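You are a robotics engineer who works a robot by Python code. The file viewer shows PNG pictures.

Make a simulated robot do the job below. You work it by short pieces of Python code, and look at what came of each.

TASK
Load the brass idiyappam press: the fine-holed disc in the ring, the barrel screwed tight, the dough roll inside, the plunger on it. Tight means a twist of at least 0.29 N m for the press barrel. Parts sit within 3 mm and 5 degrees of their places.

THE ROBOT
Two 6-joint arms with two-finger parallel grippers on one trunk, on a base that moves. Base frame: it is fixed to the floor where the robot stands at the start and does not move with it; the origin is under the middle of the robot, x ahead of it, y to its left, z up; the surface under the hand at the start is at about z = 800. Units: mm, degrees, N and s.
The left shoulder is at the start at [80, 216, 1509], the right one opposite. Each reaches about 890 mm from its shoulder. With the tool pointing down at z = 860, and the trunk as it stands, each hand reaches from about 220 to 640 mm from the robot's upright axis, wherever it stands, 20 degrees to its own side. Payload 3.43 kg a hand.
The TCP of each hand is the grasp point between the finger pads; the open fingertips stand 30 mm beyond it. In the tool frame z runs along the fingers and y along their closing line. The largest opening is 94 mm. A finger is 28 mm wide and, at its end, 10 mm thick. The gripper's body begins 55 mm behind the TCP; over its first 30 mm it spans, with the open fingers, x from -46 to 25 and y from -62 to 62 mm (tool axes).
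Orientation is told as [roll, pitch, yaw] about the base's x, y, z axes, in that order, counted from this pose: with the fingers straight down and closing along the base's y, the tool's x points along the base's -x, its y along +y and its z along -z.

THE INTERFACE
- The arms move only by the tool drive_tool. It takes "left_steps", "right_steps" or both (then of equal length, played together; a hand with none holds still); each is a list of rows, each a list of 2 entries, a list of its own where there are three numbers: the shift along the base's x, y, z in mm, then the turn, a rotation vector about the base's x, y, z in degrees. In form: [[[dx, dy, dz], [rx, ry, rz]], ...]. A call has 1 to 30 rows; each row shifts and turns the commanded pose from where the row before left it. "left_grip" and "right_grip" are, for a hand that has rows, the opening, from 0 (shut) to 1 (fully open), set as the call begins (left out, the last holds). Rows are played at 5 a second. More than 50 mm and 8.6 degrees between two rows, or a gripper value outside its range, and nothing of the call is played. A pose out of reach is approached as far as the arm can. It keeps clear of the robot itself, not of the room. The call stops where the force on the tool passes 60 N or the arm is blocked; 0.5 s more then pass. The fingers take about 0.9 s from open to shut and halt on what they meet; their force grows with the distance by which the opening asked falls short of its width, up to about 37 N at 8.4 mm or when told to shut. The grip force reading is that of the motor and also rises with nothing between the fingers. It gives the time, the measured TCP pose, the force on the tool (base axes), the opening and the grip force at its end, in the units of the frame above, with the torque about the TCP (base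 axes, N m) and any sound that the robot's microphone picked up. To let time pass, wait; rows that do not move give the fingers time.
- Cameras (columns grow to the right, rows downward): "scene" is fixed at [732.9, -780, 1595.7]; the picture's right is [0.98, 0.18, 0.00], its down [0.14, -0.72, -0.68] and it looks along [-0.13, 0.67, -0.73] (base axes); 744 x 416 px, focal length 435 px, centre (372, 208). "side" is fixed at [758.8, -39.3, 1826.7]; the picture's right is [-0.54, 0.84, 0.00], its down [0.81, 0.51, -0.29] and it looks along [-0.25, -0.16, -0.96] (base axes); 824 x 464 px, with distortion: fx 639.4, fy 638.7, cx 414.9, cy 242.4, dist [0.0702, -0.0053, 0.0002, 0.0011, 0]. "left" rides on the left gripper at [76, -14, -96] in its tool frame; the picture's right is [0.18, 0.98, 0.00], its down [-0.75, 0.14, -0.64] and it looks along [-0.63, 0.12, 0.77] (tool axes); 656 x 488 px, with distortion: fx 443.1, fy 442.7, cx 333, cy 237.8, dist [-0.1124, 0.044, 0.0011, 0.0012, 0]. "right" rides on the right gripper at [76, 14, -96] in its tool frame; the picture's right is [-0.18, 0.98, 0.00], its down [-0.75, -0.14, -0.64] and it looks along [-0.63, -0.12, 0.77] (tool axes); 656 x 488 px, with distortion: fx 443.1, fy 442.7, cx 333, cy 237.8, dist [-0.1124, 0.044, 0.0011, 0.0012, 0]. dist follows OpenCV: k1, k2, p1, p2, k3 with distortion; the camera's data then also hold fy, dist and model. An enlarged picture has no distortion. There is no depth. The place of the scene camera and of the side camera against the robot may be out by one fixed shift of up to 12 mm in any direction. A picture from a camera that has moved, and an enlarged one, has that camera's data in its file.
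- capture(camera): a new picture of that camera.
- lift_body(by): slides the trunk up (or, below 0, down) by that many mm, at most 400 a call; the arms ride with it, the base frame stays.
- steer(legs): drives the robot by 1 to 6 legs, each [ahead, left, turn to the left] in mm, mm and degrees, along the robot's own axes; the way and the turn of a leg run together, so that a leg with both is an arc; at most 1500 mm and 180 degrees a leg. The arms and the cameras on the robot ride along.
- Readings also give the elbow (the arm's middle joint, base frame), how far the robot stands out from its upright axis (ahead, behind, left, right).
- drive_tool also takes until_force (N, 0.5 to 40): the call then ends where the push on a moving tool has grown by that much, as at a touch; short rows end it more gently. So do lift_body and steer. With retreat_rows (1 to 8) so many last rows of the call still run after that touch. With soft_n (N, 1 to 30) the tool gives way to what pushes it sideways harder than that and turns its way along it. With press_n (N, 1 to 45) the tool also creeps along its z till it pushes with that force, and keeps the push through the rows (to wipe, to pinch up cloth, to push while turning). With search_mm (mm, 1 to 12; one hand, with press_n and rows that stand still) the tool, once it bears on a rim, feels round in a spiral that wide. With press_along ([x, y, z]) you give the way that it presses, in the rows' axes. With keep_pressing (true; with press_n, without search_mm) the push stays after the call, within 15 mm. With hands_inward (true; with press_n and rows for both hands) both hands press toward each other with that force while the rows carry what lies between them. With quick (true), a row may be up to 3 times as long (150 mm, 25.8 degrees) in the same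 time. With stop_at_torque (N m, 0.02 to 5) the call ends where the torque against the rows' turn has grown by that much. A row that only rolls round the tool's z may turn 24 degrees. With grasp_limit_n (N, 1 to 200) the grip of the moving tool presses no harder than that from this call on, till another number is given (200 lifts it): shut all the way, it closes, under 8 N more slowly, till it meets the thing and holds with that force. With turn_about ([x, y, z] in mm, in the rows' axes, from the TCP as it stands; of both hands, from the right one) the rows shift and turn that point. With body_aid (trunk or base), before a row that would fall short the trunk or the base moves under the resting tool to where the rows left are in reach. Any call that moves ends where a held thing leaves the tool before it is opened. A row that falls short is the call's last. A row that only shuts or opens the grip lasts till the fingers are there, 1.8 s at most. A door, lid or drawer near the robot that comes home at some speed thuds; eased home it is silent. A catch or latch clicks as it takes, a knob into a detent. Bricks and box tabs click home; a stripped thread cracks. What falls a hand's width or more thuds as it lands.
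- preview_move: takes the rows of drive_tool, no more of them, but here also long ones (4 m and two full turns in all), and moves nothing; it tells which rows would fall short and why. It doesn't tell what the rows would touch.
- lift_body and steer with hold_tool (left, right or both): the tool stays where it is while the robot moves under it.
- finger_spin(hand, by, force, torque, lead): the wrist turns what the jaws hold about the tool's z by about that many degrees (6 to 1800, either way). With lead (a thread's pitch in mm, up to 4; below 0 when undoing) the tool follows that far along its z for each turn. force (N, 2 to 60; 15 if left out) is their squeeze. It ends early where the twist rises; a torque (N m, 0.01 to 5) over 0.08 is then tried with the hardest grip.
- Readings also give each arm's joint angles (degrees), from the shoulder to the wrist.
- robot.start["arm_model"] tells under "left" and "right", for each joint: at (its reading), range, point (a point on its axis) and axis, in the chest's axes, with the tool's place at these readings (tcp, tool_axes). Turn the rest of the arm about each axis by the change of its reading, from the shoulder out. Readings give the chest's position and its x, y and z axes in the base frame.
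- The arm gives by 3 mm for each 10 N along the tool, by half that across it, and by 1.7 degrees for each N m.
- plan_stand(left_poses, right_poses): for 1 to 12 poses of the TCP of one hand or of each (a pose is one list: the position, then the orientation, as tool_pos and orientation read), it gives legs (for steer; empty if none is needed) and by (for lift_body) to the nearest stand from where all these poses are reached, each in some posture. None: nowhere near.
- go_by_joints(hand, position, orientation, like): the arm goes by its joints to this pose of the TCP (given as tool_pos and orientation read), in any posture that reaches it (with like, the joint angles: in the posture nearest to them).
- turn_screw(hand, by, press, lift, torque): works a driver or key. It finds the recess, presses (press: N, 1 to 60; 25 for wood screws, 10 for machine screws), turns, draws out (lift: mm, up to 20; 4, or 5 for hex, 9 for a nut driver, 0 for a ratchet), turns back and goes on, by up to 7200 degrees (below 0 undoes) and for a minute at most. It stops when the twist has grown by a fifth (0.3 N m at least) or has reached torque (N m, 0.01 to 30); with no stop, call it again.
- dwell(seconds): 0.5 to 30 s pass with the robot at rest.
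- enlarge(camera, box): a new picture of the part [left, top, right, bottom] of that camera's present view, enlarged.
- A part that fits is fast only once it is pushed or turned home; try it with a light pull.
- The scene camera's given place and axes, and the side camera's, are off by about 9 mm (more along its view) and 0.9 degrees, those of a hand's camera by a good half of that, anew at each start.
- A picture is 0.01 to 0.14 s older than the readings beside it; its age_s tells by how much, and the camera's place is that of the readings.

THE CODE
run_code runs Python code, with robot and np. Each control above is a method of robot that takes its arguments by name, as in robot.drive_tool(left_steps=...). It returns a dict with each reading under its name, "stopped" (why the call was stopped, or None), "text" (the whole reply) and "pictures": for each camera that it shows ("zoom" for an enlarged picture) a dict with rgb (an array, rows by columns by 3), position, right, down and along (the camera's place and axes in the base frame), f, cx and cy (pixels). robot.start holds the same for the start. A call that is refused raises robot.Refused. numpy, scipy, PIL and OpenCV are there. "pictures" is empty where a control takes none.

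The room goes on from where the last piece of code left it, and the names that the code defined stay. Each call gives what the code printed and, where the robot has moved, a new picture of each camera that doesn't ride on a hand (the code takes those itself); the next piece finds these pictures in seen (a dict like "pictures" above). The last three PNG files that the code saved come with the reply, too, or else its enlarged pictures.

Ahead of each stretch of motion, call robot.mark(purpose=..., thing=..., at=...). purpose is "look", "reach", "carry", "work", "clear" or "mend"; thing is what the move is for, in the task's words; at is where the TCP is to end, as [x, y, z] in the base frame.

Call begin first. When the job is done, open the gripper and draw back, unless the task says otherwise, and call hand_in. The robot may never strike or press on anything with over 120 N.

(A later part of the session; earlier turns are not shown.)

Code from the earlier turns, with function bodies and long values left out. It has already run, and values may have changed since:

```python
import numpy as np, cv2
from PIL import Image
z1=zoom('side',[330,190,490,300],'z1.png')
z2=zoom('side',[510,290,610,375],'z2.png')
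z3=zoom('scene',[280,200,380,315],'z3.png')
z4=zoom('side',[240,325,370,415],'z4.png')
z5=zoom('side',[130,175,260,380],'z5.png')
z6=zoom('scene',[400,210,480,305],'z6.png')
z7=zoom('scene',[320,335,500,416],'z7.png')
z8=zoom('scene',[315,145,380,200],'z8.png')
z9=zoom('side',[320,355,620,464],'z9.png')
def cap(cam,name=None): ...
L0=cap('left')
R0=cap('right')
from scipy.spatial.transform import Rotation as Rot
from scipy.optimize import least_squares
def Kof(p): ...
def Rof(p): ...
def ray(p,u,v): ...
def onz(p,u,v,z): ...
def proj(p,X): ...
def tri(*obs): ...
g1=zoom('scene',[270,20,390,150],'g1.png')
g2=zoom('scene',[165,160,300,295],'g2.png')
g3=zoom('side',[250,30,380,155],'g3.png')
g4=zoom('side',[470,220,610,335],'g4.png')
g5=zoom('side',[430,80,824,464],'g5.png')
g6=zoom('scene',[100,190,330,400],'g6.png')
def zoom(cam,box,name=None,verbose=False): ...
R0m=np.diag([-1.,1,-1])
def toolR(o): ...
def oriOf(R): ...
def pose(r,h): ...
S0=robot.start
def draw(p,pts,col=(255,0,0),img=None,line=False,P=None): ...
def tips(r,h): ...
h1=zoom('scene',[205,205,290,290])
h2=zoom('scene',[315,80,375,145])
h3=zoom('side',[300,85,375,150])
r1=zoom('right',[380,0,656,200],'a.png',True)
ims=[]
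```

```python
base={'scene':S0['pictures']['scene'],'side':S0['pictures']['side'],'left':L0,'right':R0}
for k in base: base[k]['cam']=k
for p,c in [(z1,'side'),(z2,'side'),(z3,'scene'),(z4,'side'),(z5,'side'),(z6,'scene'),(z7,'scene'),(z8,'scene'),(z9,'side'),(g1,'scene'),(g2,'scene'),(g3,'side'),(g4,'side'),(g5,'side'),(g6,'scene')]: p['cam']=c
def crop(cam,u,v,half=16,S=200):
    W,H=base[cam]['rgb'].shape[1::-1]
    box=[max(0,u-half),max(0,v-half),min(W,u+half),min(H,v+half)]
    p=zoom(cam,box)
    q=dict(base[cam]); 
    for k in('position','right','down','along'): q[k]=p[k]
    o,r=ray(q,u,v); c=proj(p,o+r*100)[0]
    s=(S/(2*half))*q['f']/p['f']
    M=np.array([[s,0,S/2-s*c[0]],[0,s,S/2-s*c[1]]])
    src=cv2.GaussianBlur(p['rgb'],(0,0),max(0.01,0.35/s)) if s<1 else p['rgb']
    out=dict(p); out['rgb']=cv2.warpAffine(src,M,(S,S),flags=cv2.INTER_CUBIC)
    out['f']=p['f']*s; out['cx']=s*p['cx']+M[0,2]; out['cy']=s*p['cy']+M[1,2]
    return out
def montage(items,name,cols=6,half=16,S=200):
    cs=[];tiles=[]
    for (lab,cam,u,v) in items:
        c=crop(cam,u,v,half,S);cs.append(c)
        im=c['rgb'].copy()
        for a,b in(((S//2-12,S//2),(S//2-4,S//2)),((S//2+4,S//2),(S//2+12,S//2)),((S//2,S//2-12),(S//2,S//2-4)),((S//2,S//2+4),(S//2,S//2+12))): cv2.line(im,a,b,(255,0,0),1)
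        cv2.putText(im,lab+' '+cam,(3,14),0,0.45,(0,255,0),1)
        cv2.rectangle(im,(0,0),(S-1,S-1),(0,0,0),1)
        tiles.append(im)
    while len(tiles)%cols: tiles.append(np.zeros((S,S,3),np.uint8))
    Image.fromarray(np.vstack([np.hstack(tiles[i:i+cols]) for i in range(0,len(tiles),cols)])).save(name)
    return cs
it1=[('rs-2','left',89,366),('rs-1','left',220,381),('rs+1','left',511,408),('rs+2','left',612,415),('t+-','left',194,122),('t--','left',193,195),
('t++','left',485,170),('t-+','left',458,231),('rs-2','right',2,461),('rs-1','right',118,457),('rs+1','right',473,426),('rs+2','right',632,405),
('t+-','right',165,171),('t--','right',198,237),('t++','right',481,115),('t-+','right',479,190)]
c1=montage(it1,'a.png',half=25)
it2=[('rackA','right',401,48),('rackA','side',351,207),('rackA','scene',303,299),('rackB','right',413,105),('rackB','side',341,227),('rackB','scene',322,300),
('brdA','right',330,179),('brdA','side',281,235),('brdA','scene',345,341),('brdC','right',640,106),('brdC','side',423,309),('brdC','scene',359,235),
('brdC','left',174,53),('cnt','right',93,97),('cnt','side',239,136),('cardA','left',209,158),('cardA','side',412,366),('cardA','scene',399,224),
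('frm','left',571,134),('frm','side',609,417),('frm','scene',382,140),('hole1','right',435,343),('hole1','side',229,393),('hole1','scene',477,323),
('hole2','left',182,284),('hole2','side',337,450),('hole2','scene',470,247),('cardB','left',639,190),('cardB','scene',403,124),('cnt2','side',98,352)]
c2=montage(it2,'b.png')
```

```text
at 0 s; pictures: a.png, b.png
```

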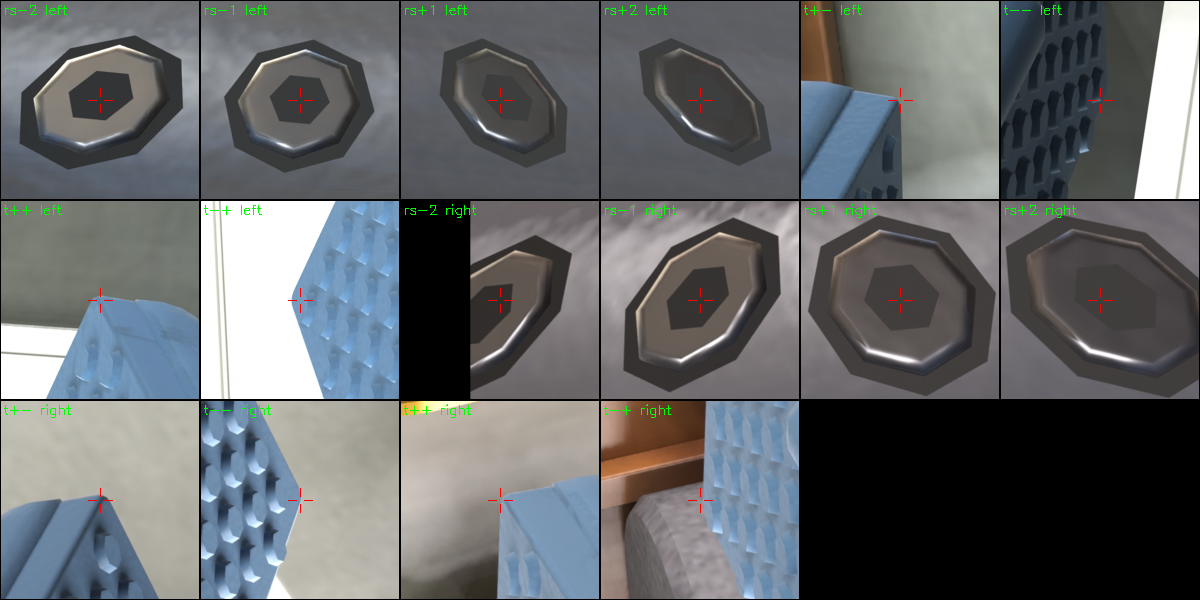

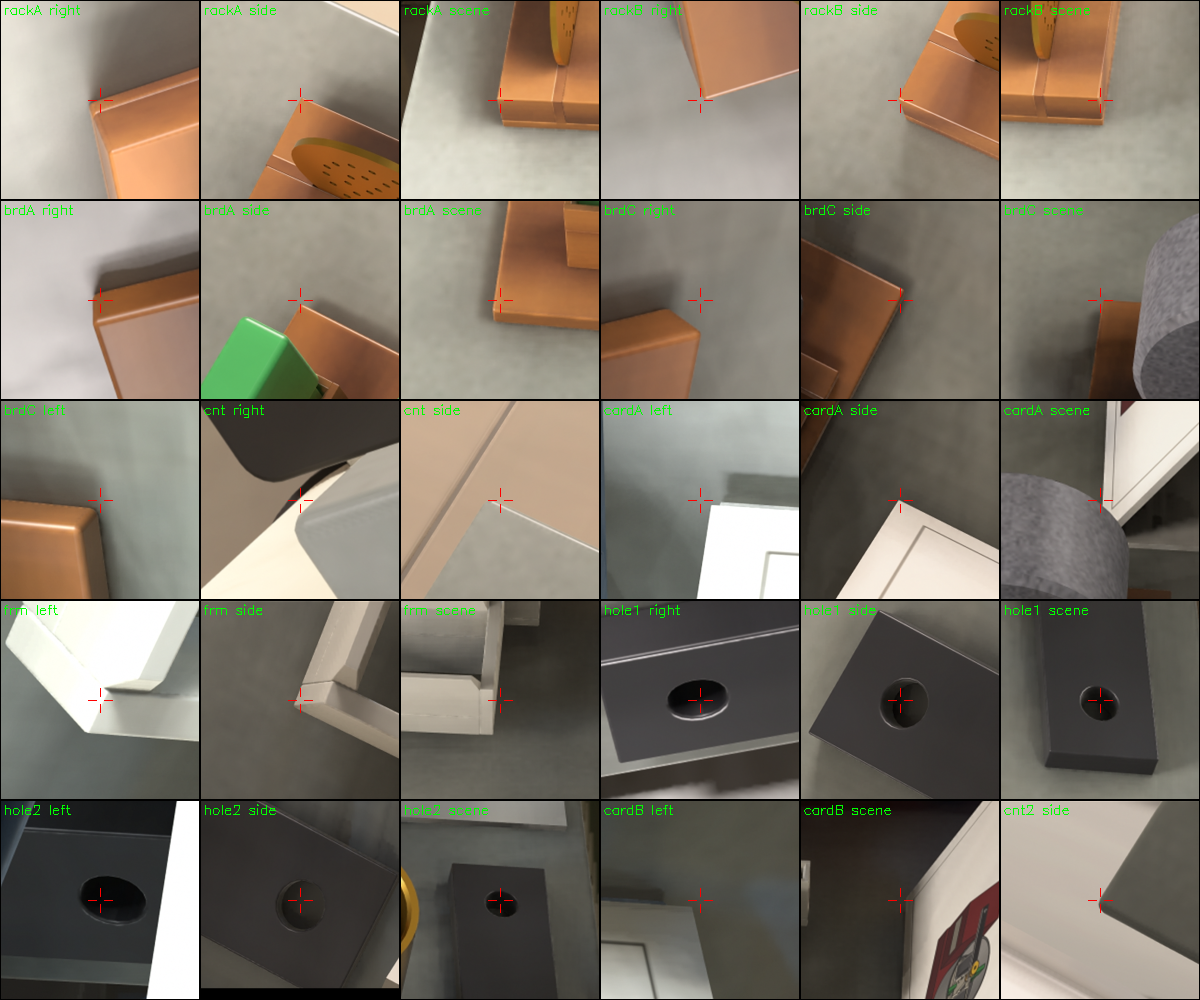

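```python
OBS=[]  # (name, pic, u, v, sigma in original px)
def ob(n,p,u,v,s=0.5): OBS.append((n,p,u,v,s))
PL=pose(S0,'left');PR=pose(S0,'right')
def G(P,kind,*a): return ('G',P,kind,a)
for i,(n,u,v,s) in enumerate([(G(PL,'rs',1,-2),101,95,1),(G(PL,'rs',1,-1),100,99,1),(G(PL,'rs',1,1),104,97,1),(G(PL,'rs',1,2),107,98,1),
  (G(PL,'tip',1,-1),99,98,1),(G(PL,'tip',-1,-1),107,73,4),(G(PL,'tip',1,1),95,95,1),(G(PL,'tip',-1,1),92,101,1),
  (G(PR,'rs',1,-2),85,114,3),(G(PR,'rs',1,-1),98,98,1),(G(PR,'rs',1,1),102,98,1),(G(PR,'rs',1,2),116,97,1),
  (G(PR,'tip',1,-1),105,95,1),(G(PR,'tip',-1,-1),102,95,1),(G(PR,'tip',1,1),102,94,1),(G(PR,'tip',-1,1),105,85,4)]): ob(n,c1[i],u,v,s)
ob(G(PR,'rs',-1,1),h3,245,149);ob(G(PR,'rs',-1,2),h3,327,197);ob(G(PR,'rs',-1,-2),h1,392,172);ob(G(PR,'rs',-1,-1),h1,415,126);ob(G(PR,'rs',-1,-2),g3,261,194)
ob(G(PL,'rs',-1,-2),h2,406,105);ob(G(PL,'rs',-1,-1),h2,419,74)
for k,u,v in((-2,255,210),(-1,309,242),(1,444,320),(2,500,353)): ob(G(PL,'rs',-1,k),g4,u,v)
ob(G(PR,'fs',1,-1),h1,270,255);ob(G(PR,'fs',-1,-1),h1,319,261);ob(G(PR,'fs',1,1),h3,548,168);ob(G(PR,'fs',-1,1),h3,502,231)
ob(G(PL,'fs',1,-1),h2,290,183);ob(G(PL,'fs',-1,-1),h2,338,188)
ob(G(PR,'tip',-1,1),h1,510,143,0.7);ob(G(PL,'tip',-1,1),h2,441,196,0.7)
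for i,n,u,v,s in [(0,'rackA',112,152,.5),(0,'rackA_',90,102,.7),(1,'rackA',103,100,.4),(2,'rackA',99,99,.4),(2,'rackA_',101,127,.5),(3,'rackB',105,98,.4),(4,'rackB',101,101,.4),(4,'rackB_',106,120,.6),(5,'rackB',103,98,.4),(5,'rackB_',103,125,.5),
 (6,'brdA',95,124,.5),(6,'brdA_',93,94,.7),(7,'brdA',102,105,.4),(8,'brdA',92,112,.6),(9,'brdC',100,132,.5),(9,'brdC_',70,108,.7),(10,'brdC',103,91,.4),(11,'brdC',100,100,.5),(12,'brdC',80,127,.5),(12,'brdC_',98,108,.7),
 (13,'cnt',97,122,1.5),(14,'cnt',89,100,.7),(15,'cardA',111,105,.5),(16,'cardA',99,100,.4),(15,'cardL',169,152,.4),(16,'cardL',125,126,.4),(18,'frm',87,132,.6),(19,'frm',92,106,.6),(20,'frm',94,108,.7),
 (21,'hole1',98,100,.4),(22,'hole1',104,102,.4),(23,'hole1',99,103,.4),(24,'hole2',112,100,.4),(25,'hole2',100,105,.4),(26,'hole2',101,103,.4)]: ob(n,c2[i],u,v,s)
CAMS=['scene','side','left','right']
CORR={c:np.zeros(6) for c in CAMS}
def fix(p,corr=None):
    c=(corr or CORR)[p['cam']];R=Rof(p);q=dict(p)
    q['position']=np.array(p['position'])+R@c[:3];R2=R@Rot.from_rotvec(c[3:],degrees=True).as_matrix()
    q['right'],q['down'],q['along']=R2.T; return q
def pj(q,X):
    if 'dist' in q: return proj(q,X)
    c=(np.atleast_2d(X)-q['position'])@np.array([q['right'],q['down'],q['along']]).T
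    return c[:,:2]/c[:,2:]*q['f']+[q['cx'],q['cy']]
def gpt(n,g):
    _,(t,R),kind,a=n;d,e1,e2,f,fa,fb,fc,xt,zt=g
    if kind=='rs': x=[a[0]*d,np.sign(a[1])*(e1 if abs(a[1])==1 else e2),f]
    if kind=='fs': x=[a[0]*fa,a[1]*fb,fc]
    if kind=='tip': x=[a[0]*xt,a[1]*(47 if len(a)<3 else a[2]/2),zt]
    return t+R@np.array(x)
def BA(extra=None):
    names=sorted({n.rstrip('_') for n,*_ in OBS if isinstance(n,str)})
    X0=[tri(*[(fix(p),u,v) for n,p,u,v,s in OBS if isinstance(n,str) and n==m])[0] for m in names]
    x0=np.r_[np.concatenate([CORR[c] for c in CAMS]),[22,28,48,-62,8,66,-45,13,30],795,np.zeros(3),np.ravel(X0)]
    def res(x,v_=False):
        corr={c:x[6*i:6*i+6] for i,c in enumerate(CAMS)};g=x[24:33];zt=x[33];sh=x[34:37];X=dict(zip(names,x[37:].reshape(-1,3)))
        r=[]
        for n,p,u,v,s in OBS:
            if isinstance(n,str):
                P=X[n.rstrip('_')].copy()
                if n.endswith('_'):P[2]=zt
            else: P=gpt(n,g)
            e=(pj(fix(p,corr),P)[0]-[u,v])*base[p['cam']]['f']/p['f']
            if v_ and np.abs(e/s).max()>1.5: print(n if isinstance(n,str) else n[2:],p['cam'],e)
            r+=list(e/s)
        for c in CAMS:
            if c in('scene','side'): r+=list((corr[c][:3]-Rof(base[c]).T@sh)/[5,5,8])+list(corr[c][3:]/0.55)
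            else: r+=list(corr[c][:3]/[3,3,4])+list(corr[c][3:]/0.33)
        r+=list(sh/6)+[(g[7]-13.3)/0.7,(g[8]-29.7)/0.4]
        for a,b in(('rackA','rackB'),('brdA','brdC'),('hole1','hole2')): r.append((X[a][2]-X[b][2])/0.2)
        r.append((X['cnt'][2]-zt)/1.)
        if extra: r+=list(extra(corr,g,zt,X))
        return np.array(r)
    s=least_squares(res,x0,loss='soft_l1',x_scale='jac');x=s.x;res(x,True)
    sd=np.sqrt(np.diag(np.linalg.inv(s.jac.T@s.jac)))
    for i,c in enumerate(CAMS): CORR[c]=x[6*i:6*i+6];print(c,CORR[c],sd[6*i:6*i+6])
    print('g',x[24:33],'table',x[33],sd[33],'cost',s.cost,len(s.fun))
    X=dict(zip(names,x[37:].reshape(-1,3)))
    for i,n in enumerate(names): print(n,X[n],sd[37+3*i:40+3*i])
    return X,x[24:33],x[33]
X,gp,ZT=BA()
def T(*o): return tri(*[(fix(p),u,v) for p,u,v in o])
print('ring top',T((z2,406,240),(z8,364,190)))
print('barrel top',T((z4,396,237),(z6,380,164)))
print('barrel handle -y',T((z4,152,143),(z6,398,330)))
print('barrel handle +y',T((z4,662,344),(z6,356,52)))
print('fine disc',T((z1,229,138),(z3,314,285),(r1,197,194)))
print('dough top',T((z5,349,350),(z7,594,225)))
print('plunger ends',T((z5,454,35),(z7,48,240)),T((z5,362,213),(z7,407,240)))
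```

```text
('tip', (-1, 1)) right [-1.12  6.08]
rackB scene [-0.61  0.06]
frm side [4.42 0.04]
frm scene [-0.04 -2.15]
scene [-2.86 -9.43  3.1   0.12  0.19  0.41] [2.28 1.94 1.63 0.14 0.16 0.12]
side [ 1.46 -5.35 -6.01 -0.25 -0.23  0.41] [1.93 2.17 1.21 0.16 0.13 0.07]
left [-0.51 -2.3  -2.02  0.02 -0.01  0.22] [0.21 0.53 0.53 0.18 0.1  0.1 ]
right [ 1.39 -4.32 10.93 -0.12  0.6   0.39] [0.17 0.49 0.5  0.17 0.09 0.08]
g [ 23.66  21.41  39.06 -62.85   7.45  63.54 -48.05  13.44  29.65] table 799.7056228625122 1.1729990440334646 cost 26.002677804252762 173
brdA [ 605.69 -406.33  807.22] [0.95 0.61 1.12]
brdC [ 582.71 -139.02  807.21] [0.86 0.51 1.11]
cardA [ 671.57 -105.55  806.28] [1.11 0.64 1.68]
cardL [674.06 -96.1  812.39] [1.1  0.6  1.57]
cnt [ 494.1  -582.16  799.51] [1.27 1.51 1.54]
frm [579.02 188.15 837.34] [1.   1.45 2.  ]
hole1 [ 856.45 -322.38  811.23] [1.17 0.7  1.42]
hole2 [ 838.46 -133.99  811.26] [1.14 0.71 1.42]
rackA [ 502.65 -332.65  816.97] [0.78 0.46 1.24]
rackB [ 541.81 -327.7   816.96] [0.86 0.48 1.24]
ring top (array([506.71,  65.17, 818.72]), [0.3, 0.3])
barrel top (array([ 768.9 , -226.11,  914.  ]), [0.0, 0.0])
barrel handle -y (array([ 784.1 , -302.91,  898.81]), [0.3, 0.3])
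barrel handle +y (array([ 753.56, -149.25,  901.11]), [0.1, 0.1])
fine disc (array([ 516.9 , -291.42,  833.34]), [0.3, 0.1, 0.2])
dough top (array([ 827.88, -443.79,  862.45]), [0.4, 0.4])
plunger ends (array([ 612.7 , -504.18,  899.59]), [0.9, 0.9]) (array([ 749.44, -479.  ,  899.06]), [1.1, 1.1])
at 0 s; pictures: none, as the robot has not moved
```

```python
OBS[:]=[o for o in OBS if not(isinstance(o[0],str) and o[0]=='frm')]
X,gp,ZT=BA()
d1=zoom('side',[340,200,392,238],'a.png'); d2=zoom('scene',[295,258,335,302],'b.png'); d3=zoom('right',[415,45,520,105],'c.png')
```

```text
('tip', (-1, 1)) right [-0.96  6.16]
scene [ -2.92 -10.46   2.64   0.04   0.2    0.37] [2.38 1.95 1.63 0.14 0.17 0.12]
side [ 2.32 -6.07 -5.8  -0.3  -0.29  0.43] [1.91 2.16 1.2  0.16 0.13 0.07]
left [-0.54 -2.37 -2.06 -0.01  0.01  0.23] [0.21 0.54 0.52 0.18 0.1  0.1 ]
right [ 1.44 -4.38 10.92 -0.14  0.56  0.38] [0.17 0.49 0.49 0.17 0.08 0.08]
g [ 23.65  21.44  39.11 -62.81   7.45  63.58 -47.92  13.46  29.65] table 799.1996160870596 1.1721927121019815 cost 16.51573161875713 167
brdA [ 606.03 -406.61  806.76] [0.96 0.61 1.11]
brdC [ 582.97 -139.06  806.74] [0.86 0.5  1.1 ]
cardA [ 671.95 -105.59  805.78] [1.11 0.63 1.66]
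cardL [674.44 -96.11 811.91] [1.1  0.59 1.56]
cnt [ 494.31 -582.67  798.98] [1.27 1.47 1.54]
hole1 [ 856.92 -322.63  810.99] [1.17 0.69 1.42]
hole2 [ 838.89 -134.04  811.01] [1.14 0.7  1.42]
rackA [ 502.87 -332.82  816.44] [0.78 0.46 1.24]
rackB [ 542.08 -327.86  816.42] [0.87 0.47 1.23]
at 0 s; pictures: a.png, b.png, c.png
```

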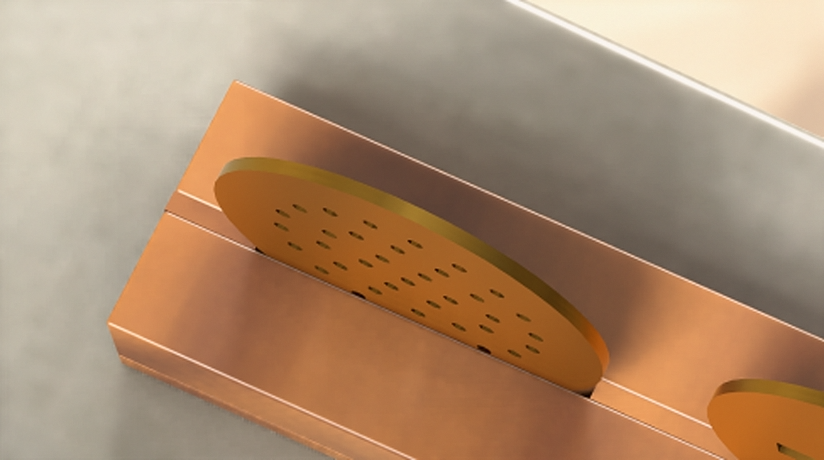

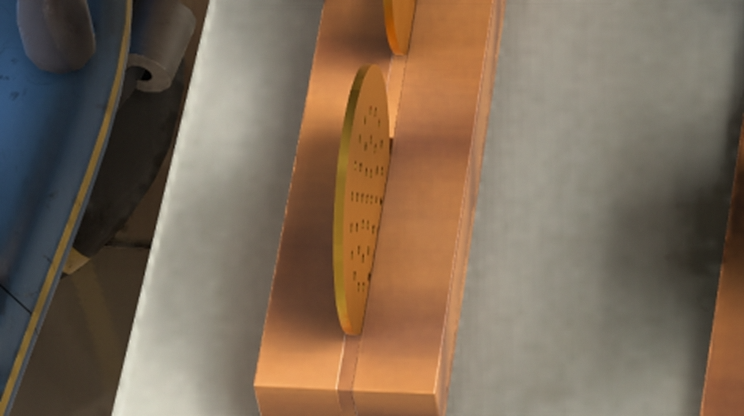

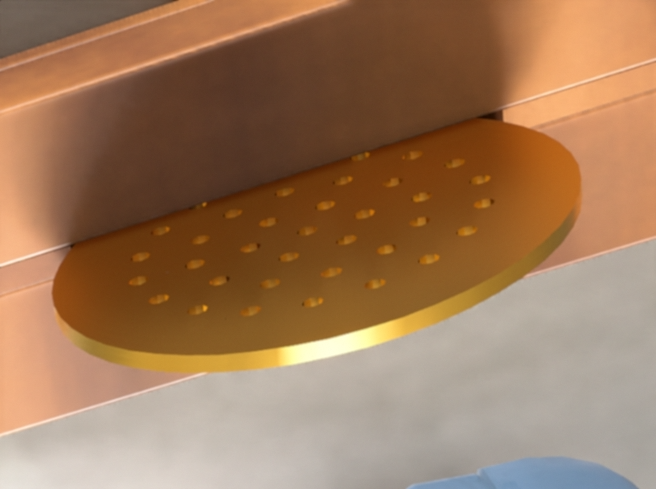

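```python
def circ(c,r,n=(0,0,1),N=180):
    n=np.array(n,float);n/=np.linalg.norm(n);a=np.cross(n,[0,1,0.001]);a/=np.linalg.norm(a);b=np.cross(n,a)
    t=np.linspace(0,2*np.pi,N,endpoint=False);return np.array(c)+r*(np.outer(np.cos(t),a)+np.outer(np.sin(t),b))
def cdist(q,c,r,n,pts):
    uv=pj(q,circ(c,r,n,360));A=uv;B=np.roll(uv,-1,0);out=[]
    for p in np.array(pts,float):
        d=B-A;t=np.clip(((p-A)*d).sum(1)/(d*d).sum(1),0,1);e=p-(A+d*t[:,None]);i=np.argmin((e*e).sum(1))
        out.append(np.sign(d[i,0]*e[i,1]-d[i,1]*e[i,0])*np.linalg.norm(e[i]))
    return np.array(out)*((np.array(c)-q['position'])@q['along'])/q['f']
D=[(d1,1,[(214,190),(222,176),(245,170),(300,180),(360,199),(410,221),(470,254),(530,295),(580,340),(600,368),(597,387),(255,247),(228,220)]),
(d1,-1,[(240,157),(300,165),(360,184),(420,208),(480,241),(540,282),(590,325),(608,355)]),
(d2,1,[(372,65),(384,80),(389,120),(345,220),(347,290),(354,332),(352,130)]),(d2,-1,[(333,225),(336,300),(342,130),(357,75)]),
(d3,-1,[(72,245),(53,290),(75,328),(130,350),(200,355),(280,348),(360,328),(450,297),(530,252),(570,212),(581,178),(560,140),(500,120)]),
(d3,1,[(130,366),(200,372),(280,366),(360,348),(450,315),(530,270)])]
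def nrm(yaw,el): y,e=np.radians([yaw,el]);return np.array([np.cos(y)*np.cos(e),np.sin(y)*np.cos(e),np.sin(e)])
def f(x):
    n=nrm(x[3],x[4]);return np.concatenate([cdist(fix(p),x[:3]+s*n*x[6]/2,x[5],n,pts) for p,s,pts in D])
s=least_squares(f,[517,-291,833,7,3,28,3]);print(s.x,np.std(s.fun));DISC=s.x
for nm,(u,v) in dict(slot=(399,215),star=(578,293)).items():
    o,r=ray(fix(z1),u,v);n=nrm(DISC[3],DISC[4]);print(nm,o+r*((DISC[:3]+1.5*n-o)@n)/(r@n))
o,r=ray(fix(d1),708,412);print('next disc edge',o+r*((DISC[:3]+1.5*n-o)@n)/(r@n))
k1=zoom('side',[525,303,591,367],'a.png'); k2=zoom('scene',[326,155,366,189],'b.png'); k3=zoom('left',[390,0,512,70],'c.png')
```

```text
[ 517.36 -292.3   832.84    7.14    0.16   29.47    2.18] 0.16502408584317924
slot [ 509.45 -217.14  836.34]
star [ 499.96 -141.34  838.82]
next disc edge [ 513.13 -246.5   836.76]
at 0 s; pictures: a.png, b.png, c.png
```

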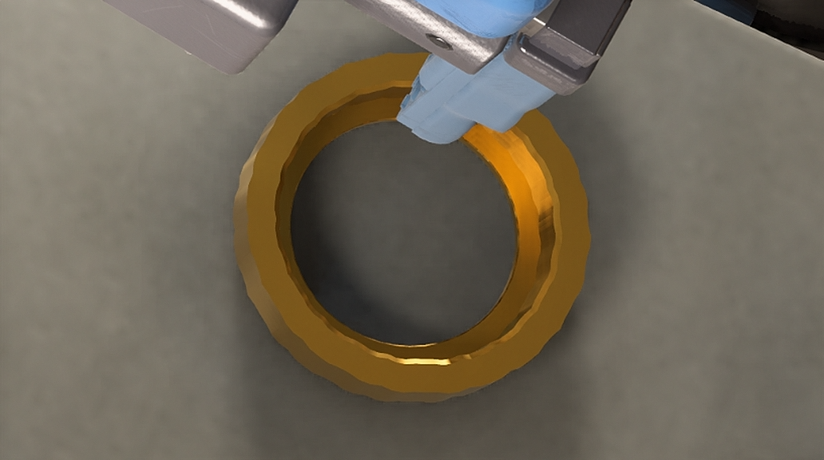

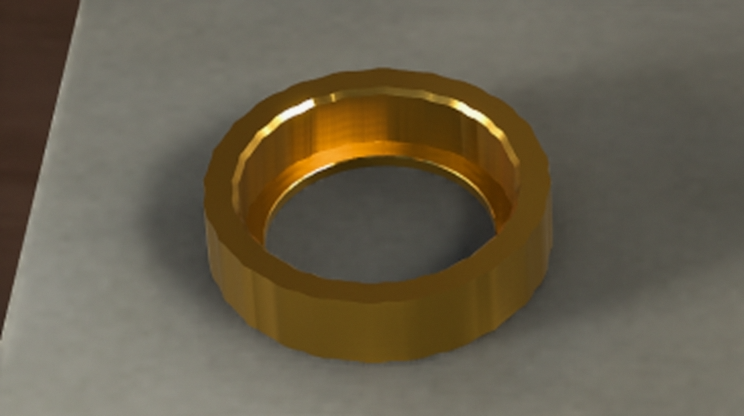

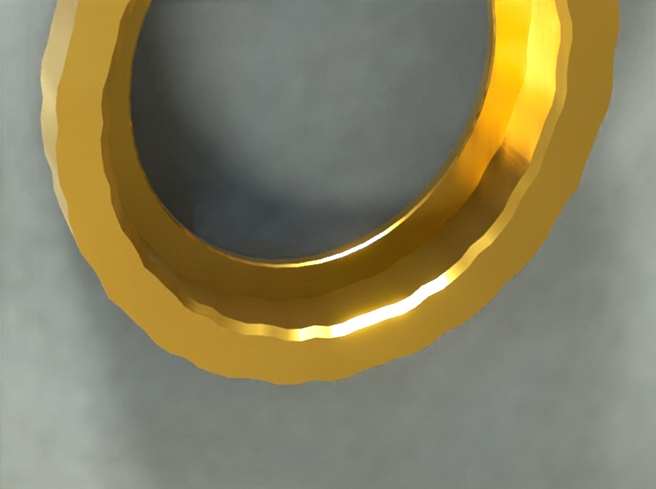

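```python
Z=(0,0,1)
RG=[(k1,'o',[(247,222),(262,150),(300,95),(385,53),(570,145),(590,235),(565,310),(500,372),(425,393),(340,373),(275,315)]),
(k2,'o',[(204,182),(240,118),(310,80),(384,68),(460,83),(520,122),(550,175),(520,245),(450,288),(370,302),(290,288),(230,245)]),
(k3,'o',[(75,5),(56,100),(68,220),(110,300),(190,362),(290,384),(380,366),(470,320),(550,230),(610,105),(620,15)]),
(k1,'c',[(275,225),(300,142),(370,88),(562,220),(530,312),(430,366),(340,342)]),
(k2,'c',[(231,185),(275,118),(380,87),(480,110),(522,175),(470,255),(375,283),(280,262)]),
(k3,'c',[(101,140),(130,255),(210,322),(302,341),(400,315),(500,232),(560,120),(572,30)]),
(k2,'i',[(285,119),(380,95),(470,115),(240,175)]),(k3,'i',[(302,328),(390,303),(485,230),(545,120),(560,30),(215,313)]),(k1,'i',[(430,359),(554,220)]),
(k2,'b',[(209,265),(240,318),(300,350),(370,362),(450,349),(520,302),(550,245)]),(k1,'b',[(234,225),(247,295),(300,368),(390,402)]),
(k1,'l',[(291,230),(330,143),(385,122),(518,230),(480,315),(400,346),(325,310)]),(k2,'l',[(380,157),(290,190),(470,182)]),(k3,'l',[(131,80),(160,200),(280,267),(400,222),(492,60)]),
(k2,'f',[(380,140),(290,170),(470,165)])]
def f(x):
    cx,cy,zt,ro,rc,ri,zi,rl,zl,zb=x
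    m=dict(o=(zt,ro),c=(zt,rc),i=(zi,ri),b=(zb,ro),l=(zl,rl),f=(zl,ri))
    return np.concatenate([cdist(fix(p),[cx,cy,m[k][0]],m[k][1],Z,pts) for p,k,pts in RG])
s=least_squares(f,[507,65,819,38,32,30,818,26,802,799]);print('ring',s.x,np.std(s.fun));RING=s.x
b1=zoom('side',[275,340,340,404],'a.png'); b2=zoom('scene',[412,222,468,296],'b.png'); b3=zoom('scene',[418,268,456,294],'c.png')
```

```text
ring [506.69  64.64 819.12  37.6   31.55  30.1  818.28  25.24 803.96 801.4 ] 0.43478960928225263
at 0 s; pictures: a.png, b.png, c.png
```

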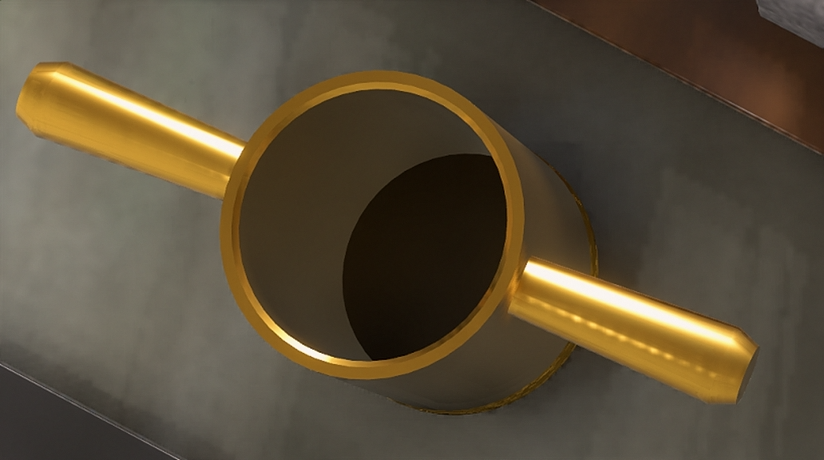

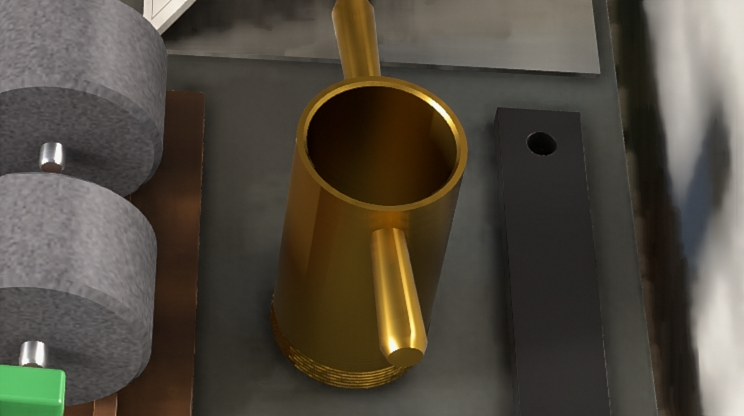

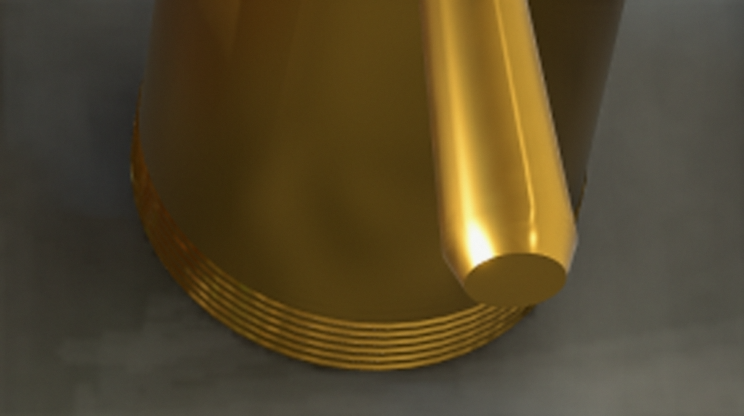

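```python
e1=zoom('side',[140,300,218,372]); e2=zoom('scene',[425,350,495,416]); 
p1=zoom('side',[160,182,235,276]); p2=zoom('scene',[325,352,425,414])
Image.fromarray(np.vstack([e1['rgb'],p1['rgb']])).save('a.png');Image.fromarray(np.vstack([e2['rgb'],p2['rgb']])).save('b.png')
p3=zoom('right',[190,225,390,390],'c.png')
```

```text
at 0 s; pictures: a.png, b.png, c.png
```

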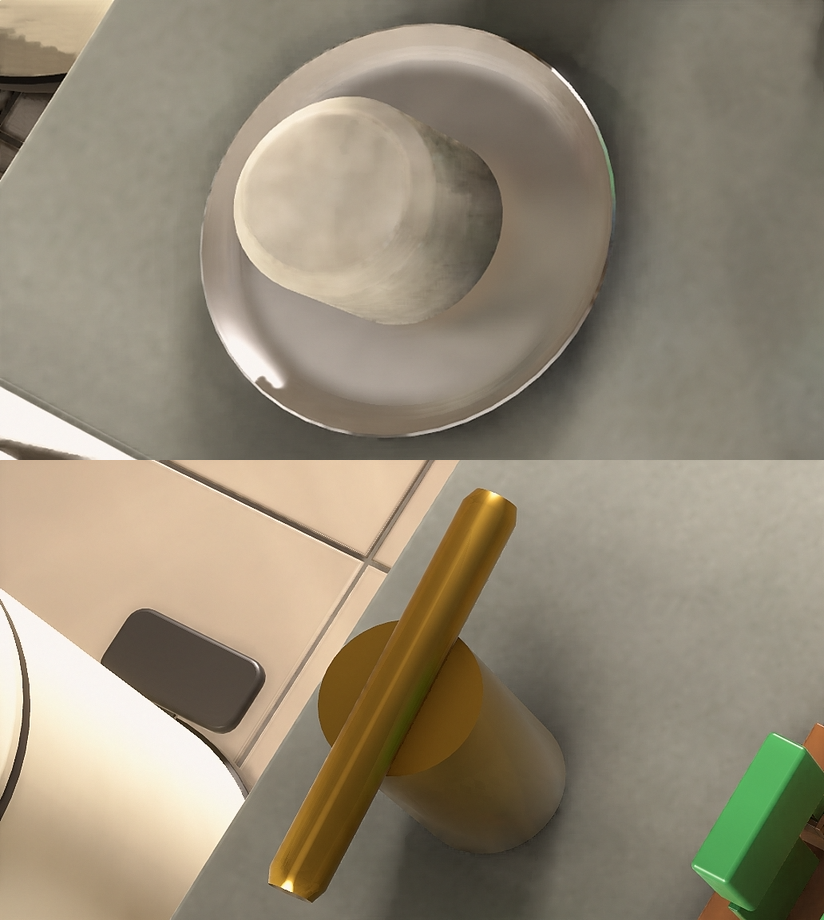

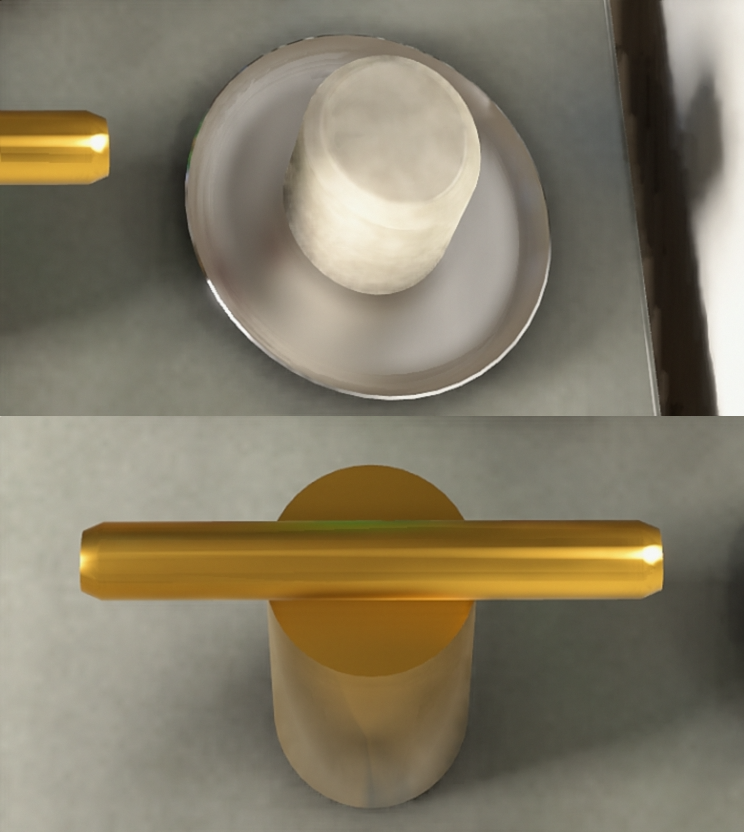

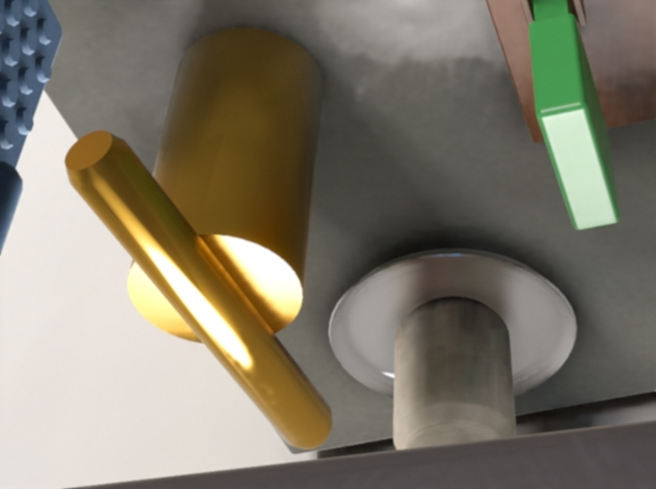

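```python
def fitc(data,x0,n=Z):
    s=least_squares(lambda x:np.concatenate([cdist(fix(p),x[:3],x[3],n,pts) for p,pts in data]),x0);return s.x,round(float(np.std(s.fun)),2)
print('barrel top outer',fitc([(b1,[(220,235),(245,145),(300,90),(380,70),(470,103),(524,215),(505,300),(450,357),(365,379),(270,340)]),(b2,[(296,138),(320,93),(375,76),(440,101),(467,153),(445,195),(390,212),(322,187)])],[769,-226,914,30]))
print('barrel top inner',fitc([(b1,[(239,230),(290,120),(378,89),(507,215),(470,315),(365,361),(275,315)]),(b2,[(375,86),(306,138),(457,152)])],[769,-226,914,26]))
print('barrel bottom inner',fitc([(b1,[(342,280),(370,203),(420,165),(480,154),(365,352)])],[769,-226,800,26]))
for v in(324,333,341,349,357,364,370):
    o,r=ray(fix(b3),380,v);ts=np.linspace(800,1100,30001);P=o+np.outer(ts,r);i=np.argmax(np.hypot(P[:,0]-769.2,P[:,1]+226.2)<30);print(v,P[i])
print('handle',T((b1,28,97),(b2,405,357)),T((b1,748,372),(z6,356,52)))
print('dough top',fitc([(e1,[(243,210),(275,140),(345,113),(400,145),(408,190),(370,255),(305,272)]),(e2,[(320,115),(345,70),(390,56),(450,88),(467,145),(440,195),(400,203),(340,172)])],[828,-444,862,19]))
print('dough shoulder',fitc([(e1,[(234,210),(270,127),(350,97),(265,280)]),(e2,[(481,155),(470,110),(305,120)])],[828,-444,858,22]))
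print('dough bottom',fitc([(e1,[(503,215),(485,160),(470,292),(400,325)]),(e2,[(287,215),(320,272),(378,295),(430,272)]),(p3,[(452,297),(405,320),(502,320)])],[828,-444,806,22]))
print('plate',fitc([(e1,[(201,260),(270,85),(435,24),(590,115),(615,210),(540,370),(380,437),(240,372)]),(e2,[(185,190),(250,65),(350,35),(490,100),(550,250),(500,360),(390,400),(250,335)]),(p3,[(329,330),(450,249),(577,328)])],[828,-444,810,50]))
print('plunger top',fitc([(p1,[(318,245),(345,185),(395,162),(470,192),(484,235),(455,295),(400,316)]),(p2,[(280,103),(320,62),(372,49),(430,66),(463,102),(275,190),(310,240),(372,261),(440,235)]),(p3,[(127,285),(150,322),(190,340),(230,236),(285,260),(303,298),(285,328)])],[681,-492,892,25]))
print('plunger bottom',fitc([(p1,[(566,315),(545,370),(490,394),(445,380)]),(p2,[(278,325),(315,375),(370,392),(430,372),(462,325)]),(p3,[(185,55),(245,26),(300,45),(321,75)])],[681,-492,800,25]))
print('plunger handle',T((p1,494,37),(p2,81,146),(p3,89,150)),T((p1,290,432),(p2,662,143)))
print('card top',T((base['scene'],484,148),(z9,85,397)),T((base['scene'],403,124),(c2[27],93,107)))
for uv in[(239,136),(330,177),(480,249),(620,313),(760,380)]: print('edge',onz(fix(base['side']),*uv,799.5))
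print('back corner',onz(fix(base['side']),98,352,799.5))
print('roller',T((z3,552,305),(base['side'],312,288)),T((z3,564,178),(base['side'],363,316)))
print('green',T((z3,477,314),(z5,641,171)),T((z3,572,319),(z5,602,233)))
print('base rod',T((base['scene'],235,322),(base['side'],502,203)),T((base['scene'],281,258),(base['side'],502,203)))
print('wheel',T((g6,458,315),(base['side'],456,199)))
print('sill',[onz(fix(base['scene']),u,v,z) for z in(900,950,1000) for u,v in((497,93),(585,415))],[onz(fix(base['side']),0,305,z) for z in(900,950,1000)])
```

```text
barrel top outer (array([ 768.8 , -226.29,  914.14,   29.97]), 0.3)
barrel top inner (array([ 768.68, -226.32,  913.46,   26.33]), 0.35)
barrel bottom inner (array([ 754.1 ,  -39.55, 1834.02,    0.  ]), 0.0)
324 [ 773.96 -255.82  812.52]
333 [ 774.19 -255.78  810.34]
341 [ 774.4  -255.74  808.4 ]
349 [ 774.61 -255.7   806.44]
357 [ 774.82 -255.67  804.48]
364 [ 775.   -255.63  802.75]
370 [ 775.16 -255.6   801.28]
handle (array([ 784.78, -302.89,  898.02]), [0.7, 0.7]) (array([ 753.47, -149.53,  901.13]), [0.3, 0.3])
dough top (array([ 827.74, -445.96,  864.21,   19.72]), 0.56)
dough shoulder (array([ 828.33, -446.7 ,  856.82,   24.18]), 0.24)
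dough bottom (array([ 828.29, -446.16,  807.93,   23.47]), 0.63)
plate (array([ 828.2 , -446.45,  808.15,   51.83]), 0.71)
plunger top (array([ 681.54, -491.58,  893.58,   25.91]), 0.28)
plunger bottom (array([ 681.43, -491.58,  799.62,   25.53]), 0.34)
plunger handle (array([ 612.47, -504.59,  899.17]), [0.7, 0.4, 1.0]) (array([ 750.11, -479.38,  899.56]), [0.4, 0.4])
card top (array([ 821.98,  -90.13, 1064.45]), [1.1, 1.1]) (array([627.43, 306.27, 809.55]), [0.5, 0.5])
edge [ 493.32 -580.26  799.5 ]
edge [ 472.38 -400.15  799.5 ]
edge [ 446.41 -112.4   799.5 ]
edge [419.67 133.4  799.5 ]
edge [399.81 359.38 799.5 ]
back corner [ 915.36 -540.87  799.5 ]
roller (array([ 657.35, -297.71,  859.43]), [0.2, 0.2]) (array([ 650.41, -206.79,  855.27]), [1.3, 1.3])
green (array([ 624.58, -336.64,  901.1 ]), [0.8, 0.8]) (array([ 673.79, -332.88,  904.25]), [0.8, 0.8])
base rod (array([ 157.94, -163.14,  291.13]), [1.6, 1.6]) (array([ 335.65, -132.15,  665.38]), [29.7, 29.7])
wheel (array([ 259.2 , -258.47,  348.74]), [25.0, 25.0])
sill [array([887.88, 378.3 , 900.  ]), array([1007.14, -498.44,  900.  ]), array([876.5 , 296.29, 950.  ]), array([ 987.25, -517.9 ,  950.  ]), array([ 865.11,  214.28, 1000.  ]), array([ 967.36, -537.36, 1000.  ])] [array([ 919.96, -654.79,  900.  ]), array([ 911.08, -621.86,  950.  ]), array([ 902.2 , -588.92, 1000.  ])]
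at 0 s; pictures: none, as the robot has not moved
```

```python
s1=zoom('scene',[440,60,744,416],'a.png'); s2=zoom('side',[0,280,330,464],'b.png'); s3=zoom('scene',[480,75,560,135],'c.png')
```

```text
at 0 s; pictures: a.png, b.png, c.png
```

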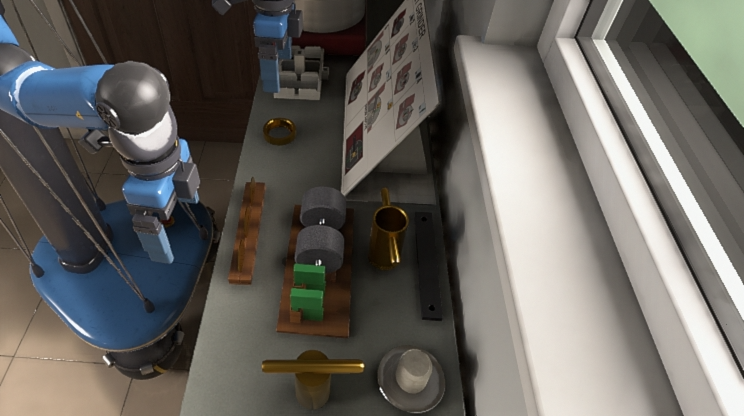

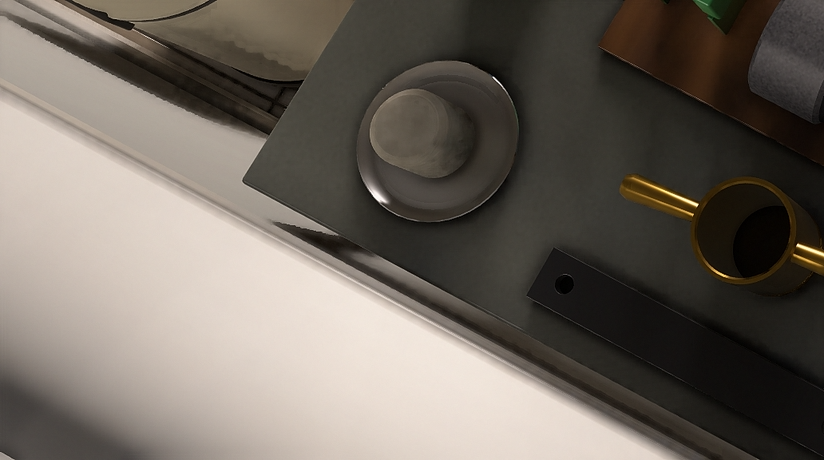

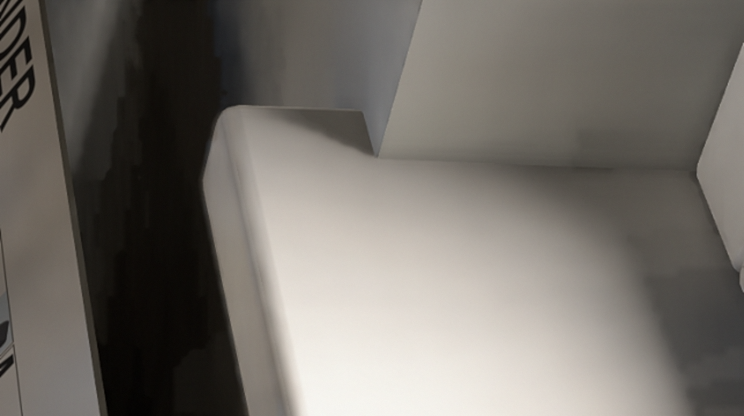

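```python
th=np.radians(6.0);cn=np.array([np.cos(th),np.sin(th),0])
for z in (900,950,1000,1050,1100,1150,1200,1250):
    a=[onz(fix(s3),205,185,z),onz(fix(s1),530,415,z)];a2=[onz(fix(s3),225,115,z),onz(fix(s1),546,415,z)];b=[onz(fix(s2),0,82,z),onz(fix(s2),680,447,z)]
    w=onz(fix(s3),378,156,z)
    print(z,'scene low edge',[round(p@cn) for p in a],'top',[round(p@cn) for p in a2],'side',[round(p@cn) for p in b],'wall',round(w@cn),a[0])
print('counter back',onz(fix(s2),243,181,799.5)@cn,onz(fix(s2),760,458,799.5)@cn,'front',np.array([493.3,-580,0])@cn,np.array([419.7,133.4,0])@cn)
AM=S0['arm_model']
def fk(h,q,allp=False):
    m=AM[h];Rr=np.eye(3);t=np.zeros(3);pts=[]
    for i in range(7):
        p=np.array(m['point'][i]);a=np.array(m['axis'][i]);pts.append(Rr@p+t)
        if np.linalg.norm(a)<.5: continue
        Ri=Rot.from_rotvec(a/np.linalg.norm(a)*np.radians(q[i]-m['at'][i])).as_matrix()
        t=t+Rr@(p-Ri@p);Rr=Rr@Ri
    P=Rr@np.array(m['tcp'])+t;RT=Rr@np.array(m['tool_axes']).T
    return (P,RT,pts) if allp else (P,RT)
def Rz(a): return Rot.from_euler('z',a,degrees=True).as_matrix()
def Ry(a): return Rot.from_euler('y',a,degrees=True).as_matrix()
IDX=[0,1,3,4,5,6]
def ik(h,P,R,q0,st):
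    c=np.array([st[0],st[1],st[3]]);B=Rz(st[2]);Pl=B.T@(np.array(P)-c);Rl=B.T@R
    rg=np.array(AM[h]['range'])[IDX]
    def f(x):
        q=np.zeros(7);q[IDX]=x;p,r=fk(h,q);return np.r_[p-Pl,200*Rot.from_matrix(r@Rl.T).as_rotvec()]
    s=least_squares(f,np.clip(np.array(q0,float)[IDX],rg[:,0]+.01,rg[:,1]-.01),bounds=(rg[:,0],rg[:,1]),max_nfev=40)
    q=np.zeros(7);q[IDX]=s.x;pts=fk(h,q,True)[2]
    return q,np.linalg.norm(s.fun),B@pts[3]+c,B@pts[5]+c
for h in('left','right'):
    print(ik(h,*pose(S0,h),S0[h+'_joint angles'],(0,0,0,1508)))
```

```text
900 scene low edge [914, 913] top [929, 934] side [859, 860] wall 988 [884.19 332.52 900.  ]
950 scene low edge [895, 894] top [908, 913] side [853, 854] wall 963 [873.07 253.78 950.  ]
1000 scene low edge [876, 874] top [888, 892] side [847, 848] wall 939 [ 861.94  175.04 1000.  ]
1050 scene low edge [856, 855] top [868, 872] side [841, 841] wall 914 [ 850.82   96.29 1050.  ]
1100 scene low edge [837, 836] top [847, 851] side [835, 835] wall 890 [ 839.7    17.55 1100.  ]
1150 scene low edge [818, 817] top [827, 830] side [829, 829] wall 865 [ 828.58  -61.19 1150.  ]
1200 scene low edge [798, 798] top [807, 810] side [823, 823] wall 841 [ 817.45 -139.93 1200.  ]
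1250 scene low edge [779, 778] top [786, 789] side [817, 817] wall 816 [ 806.33 -218.67 1250.  ]
counter back 855.0695826314005 855.9602674890652 front 429.97114228993024 431.34493648596924
(array([ -27.2 ,   26.66,    0.  ,   82.24,    0.  , -108.92,   27.1 ]), np.float64(3.224864935521343e-13), array([ 253.78,  126.24, 1200.96]), array([ 531.66,  -16.62, 1268.9 ]))
(array([  23.34,   12.77,    0.  ,  101.25,    0.15, -113.98,  -23.28]), np.float64(1.9970000886466995e-13), array([ 186.4 , -261.56, 1163.03]), array([ 466.58, -382.4 , 1258.5 ]))
at 0 s; pictures: none, as the robot has not moved
```

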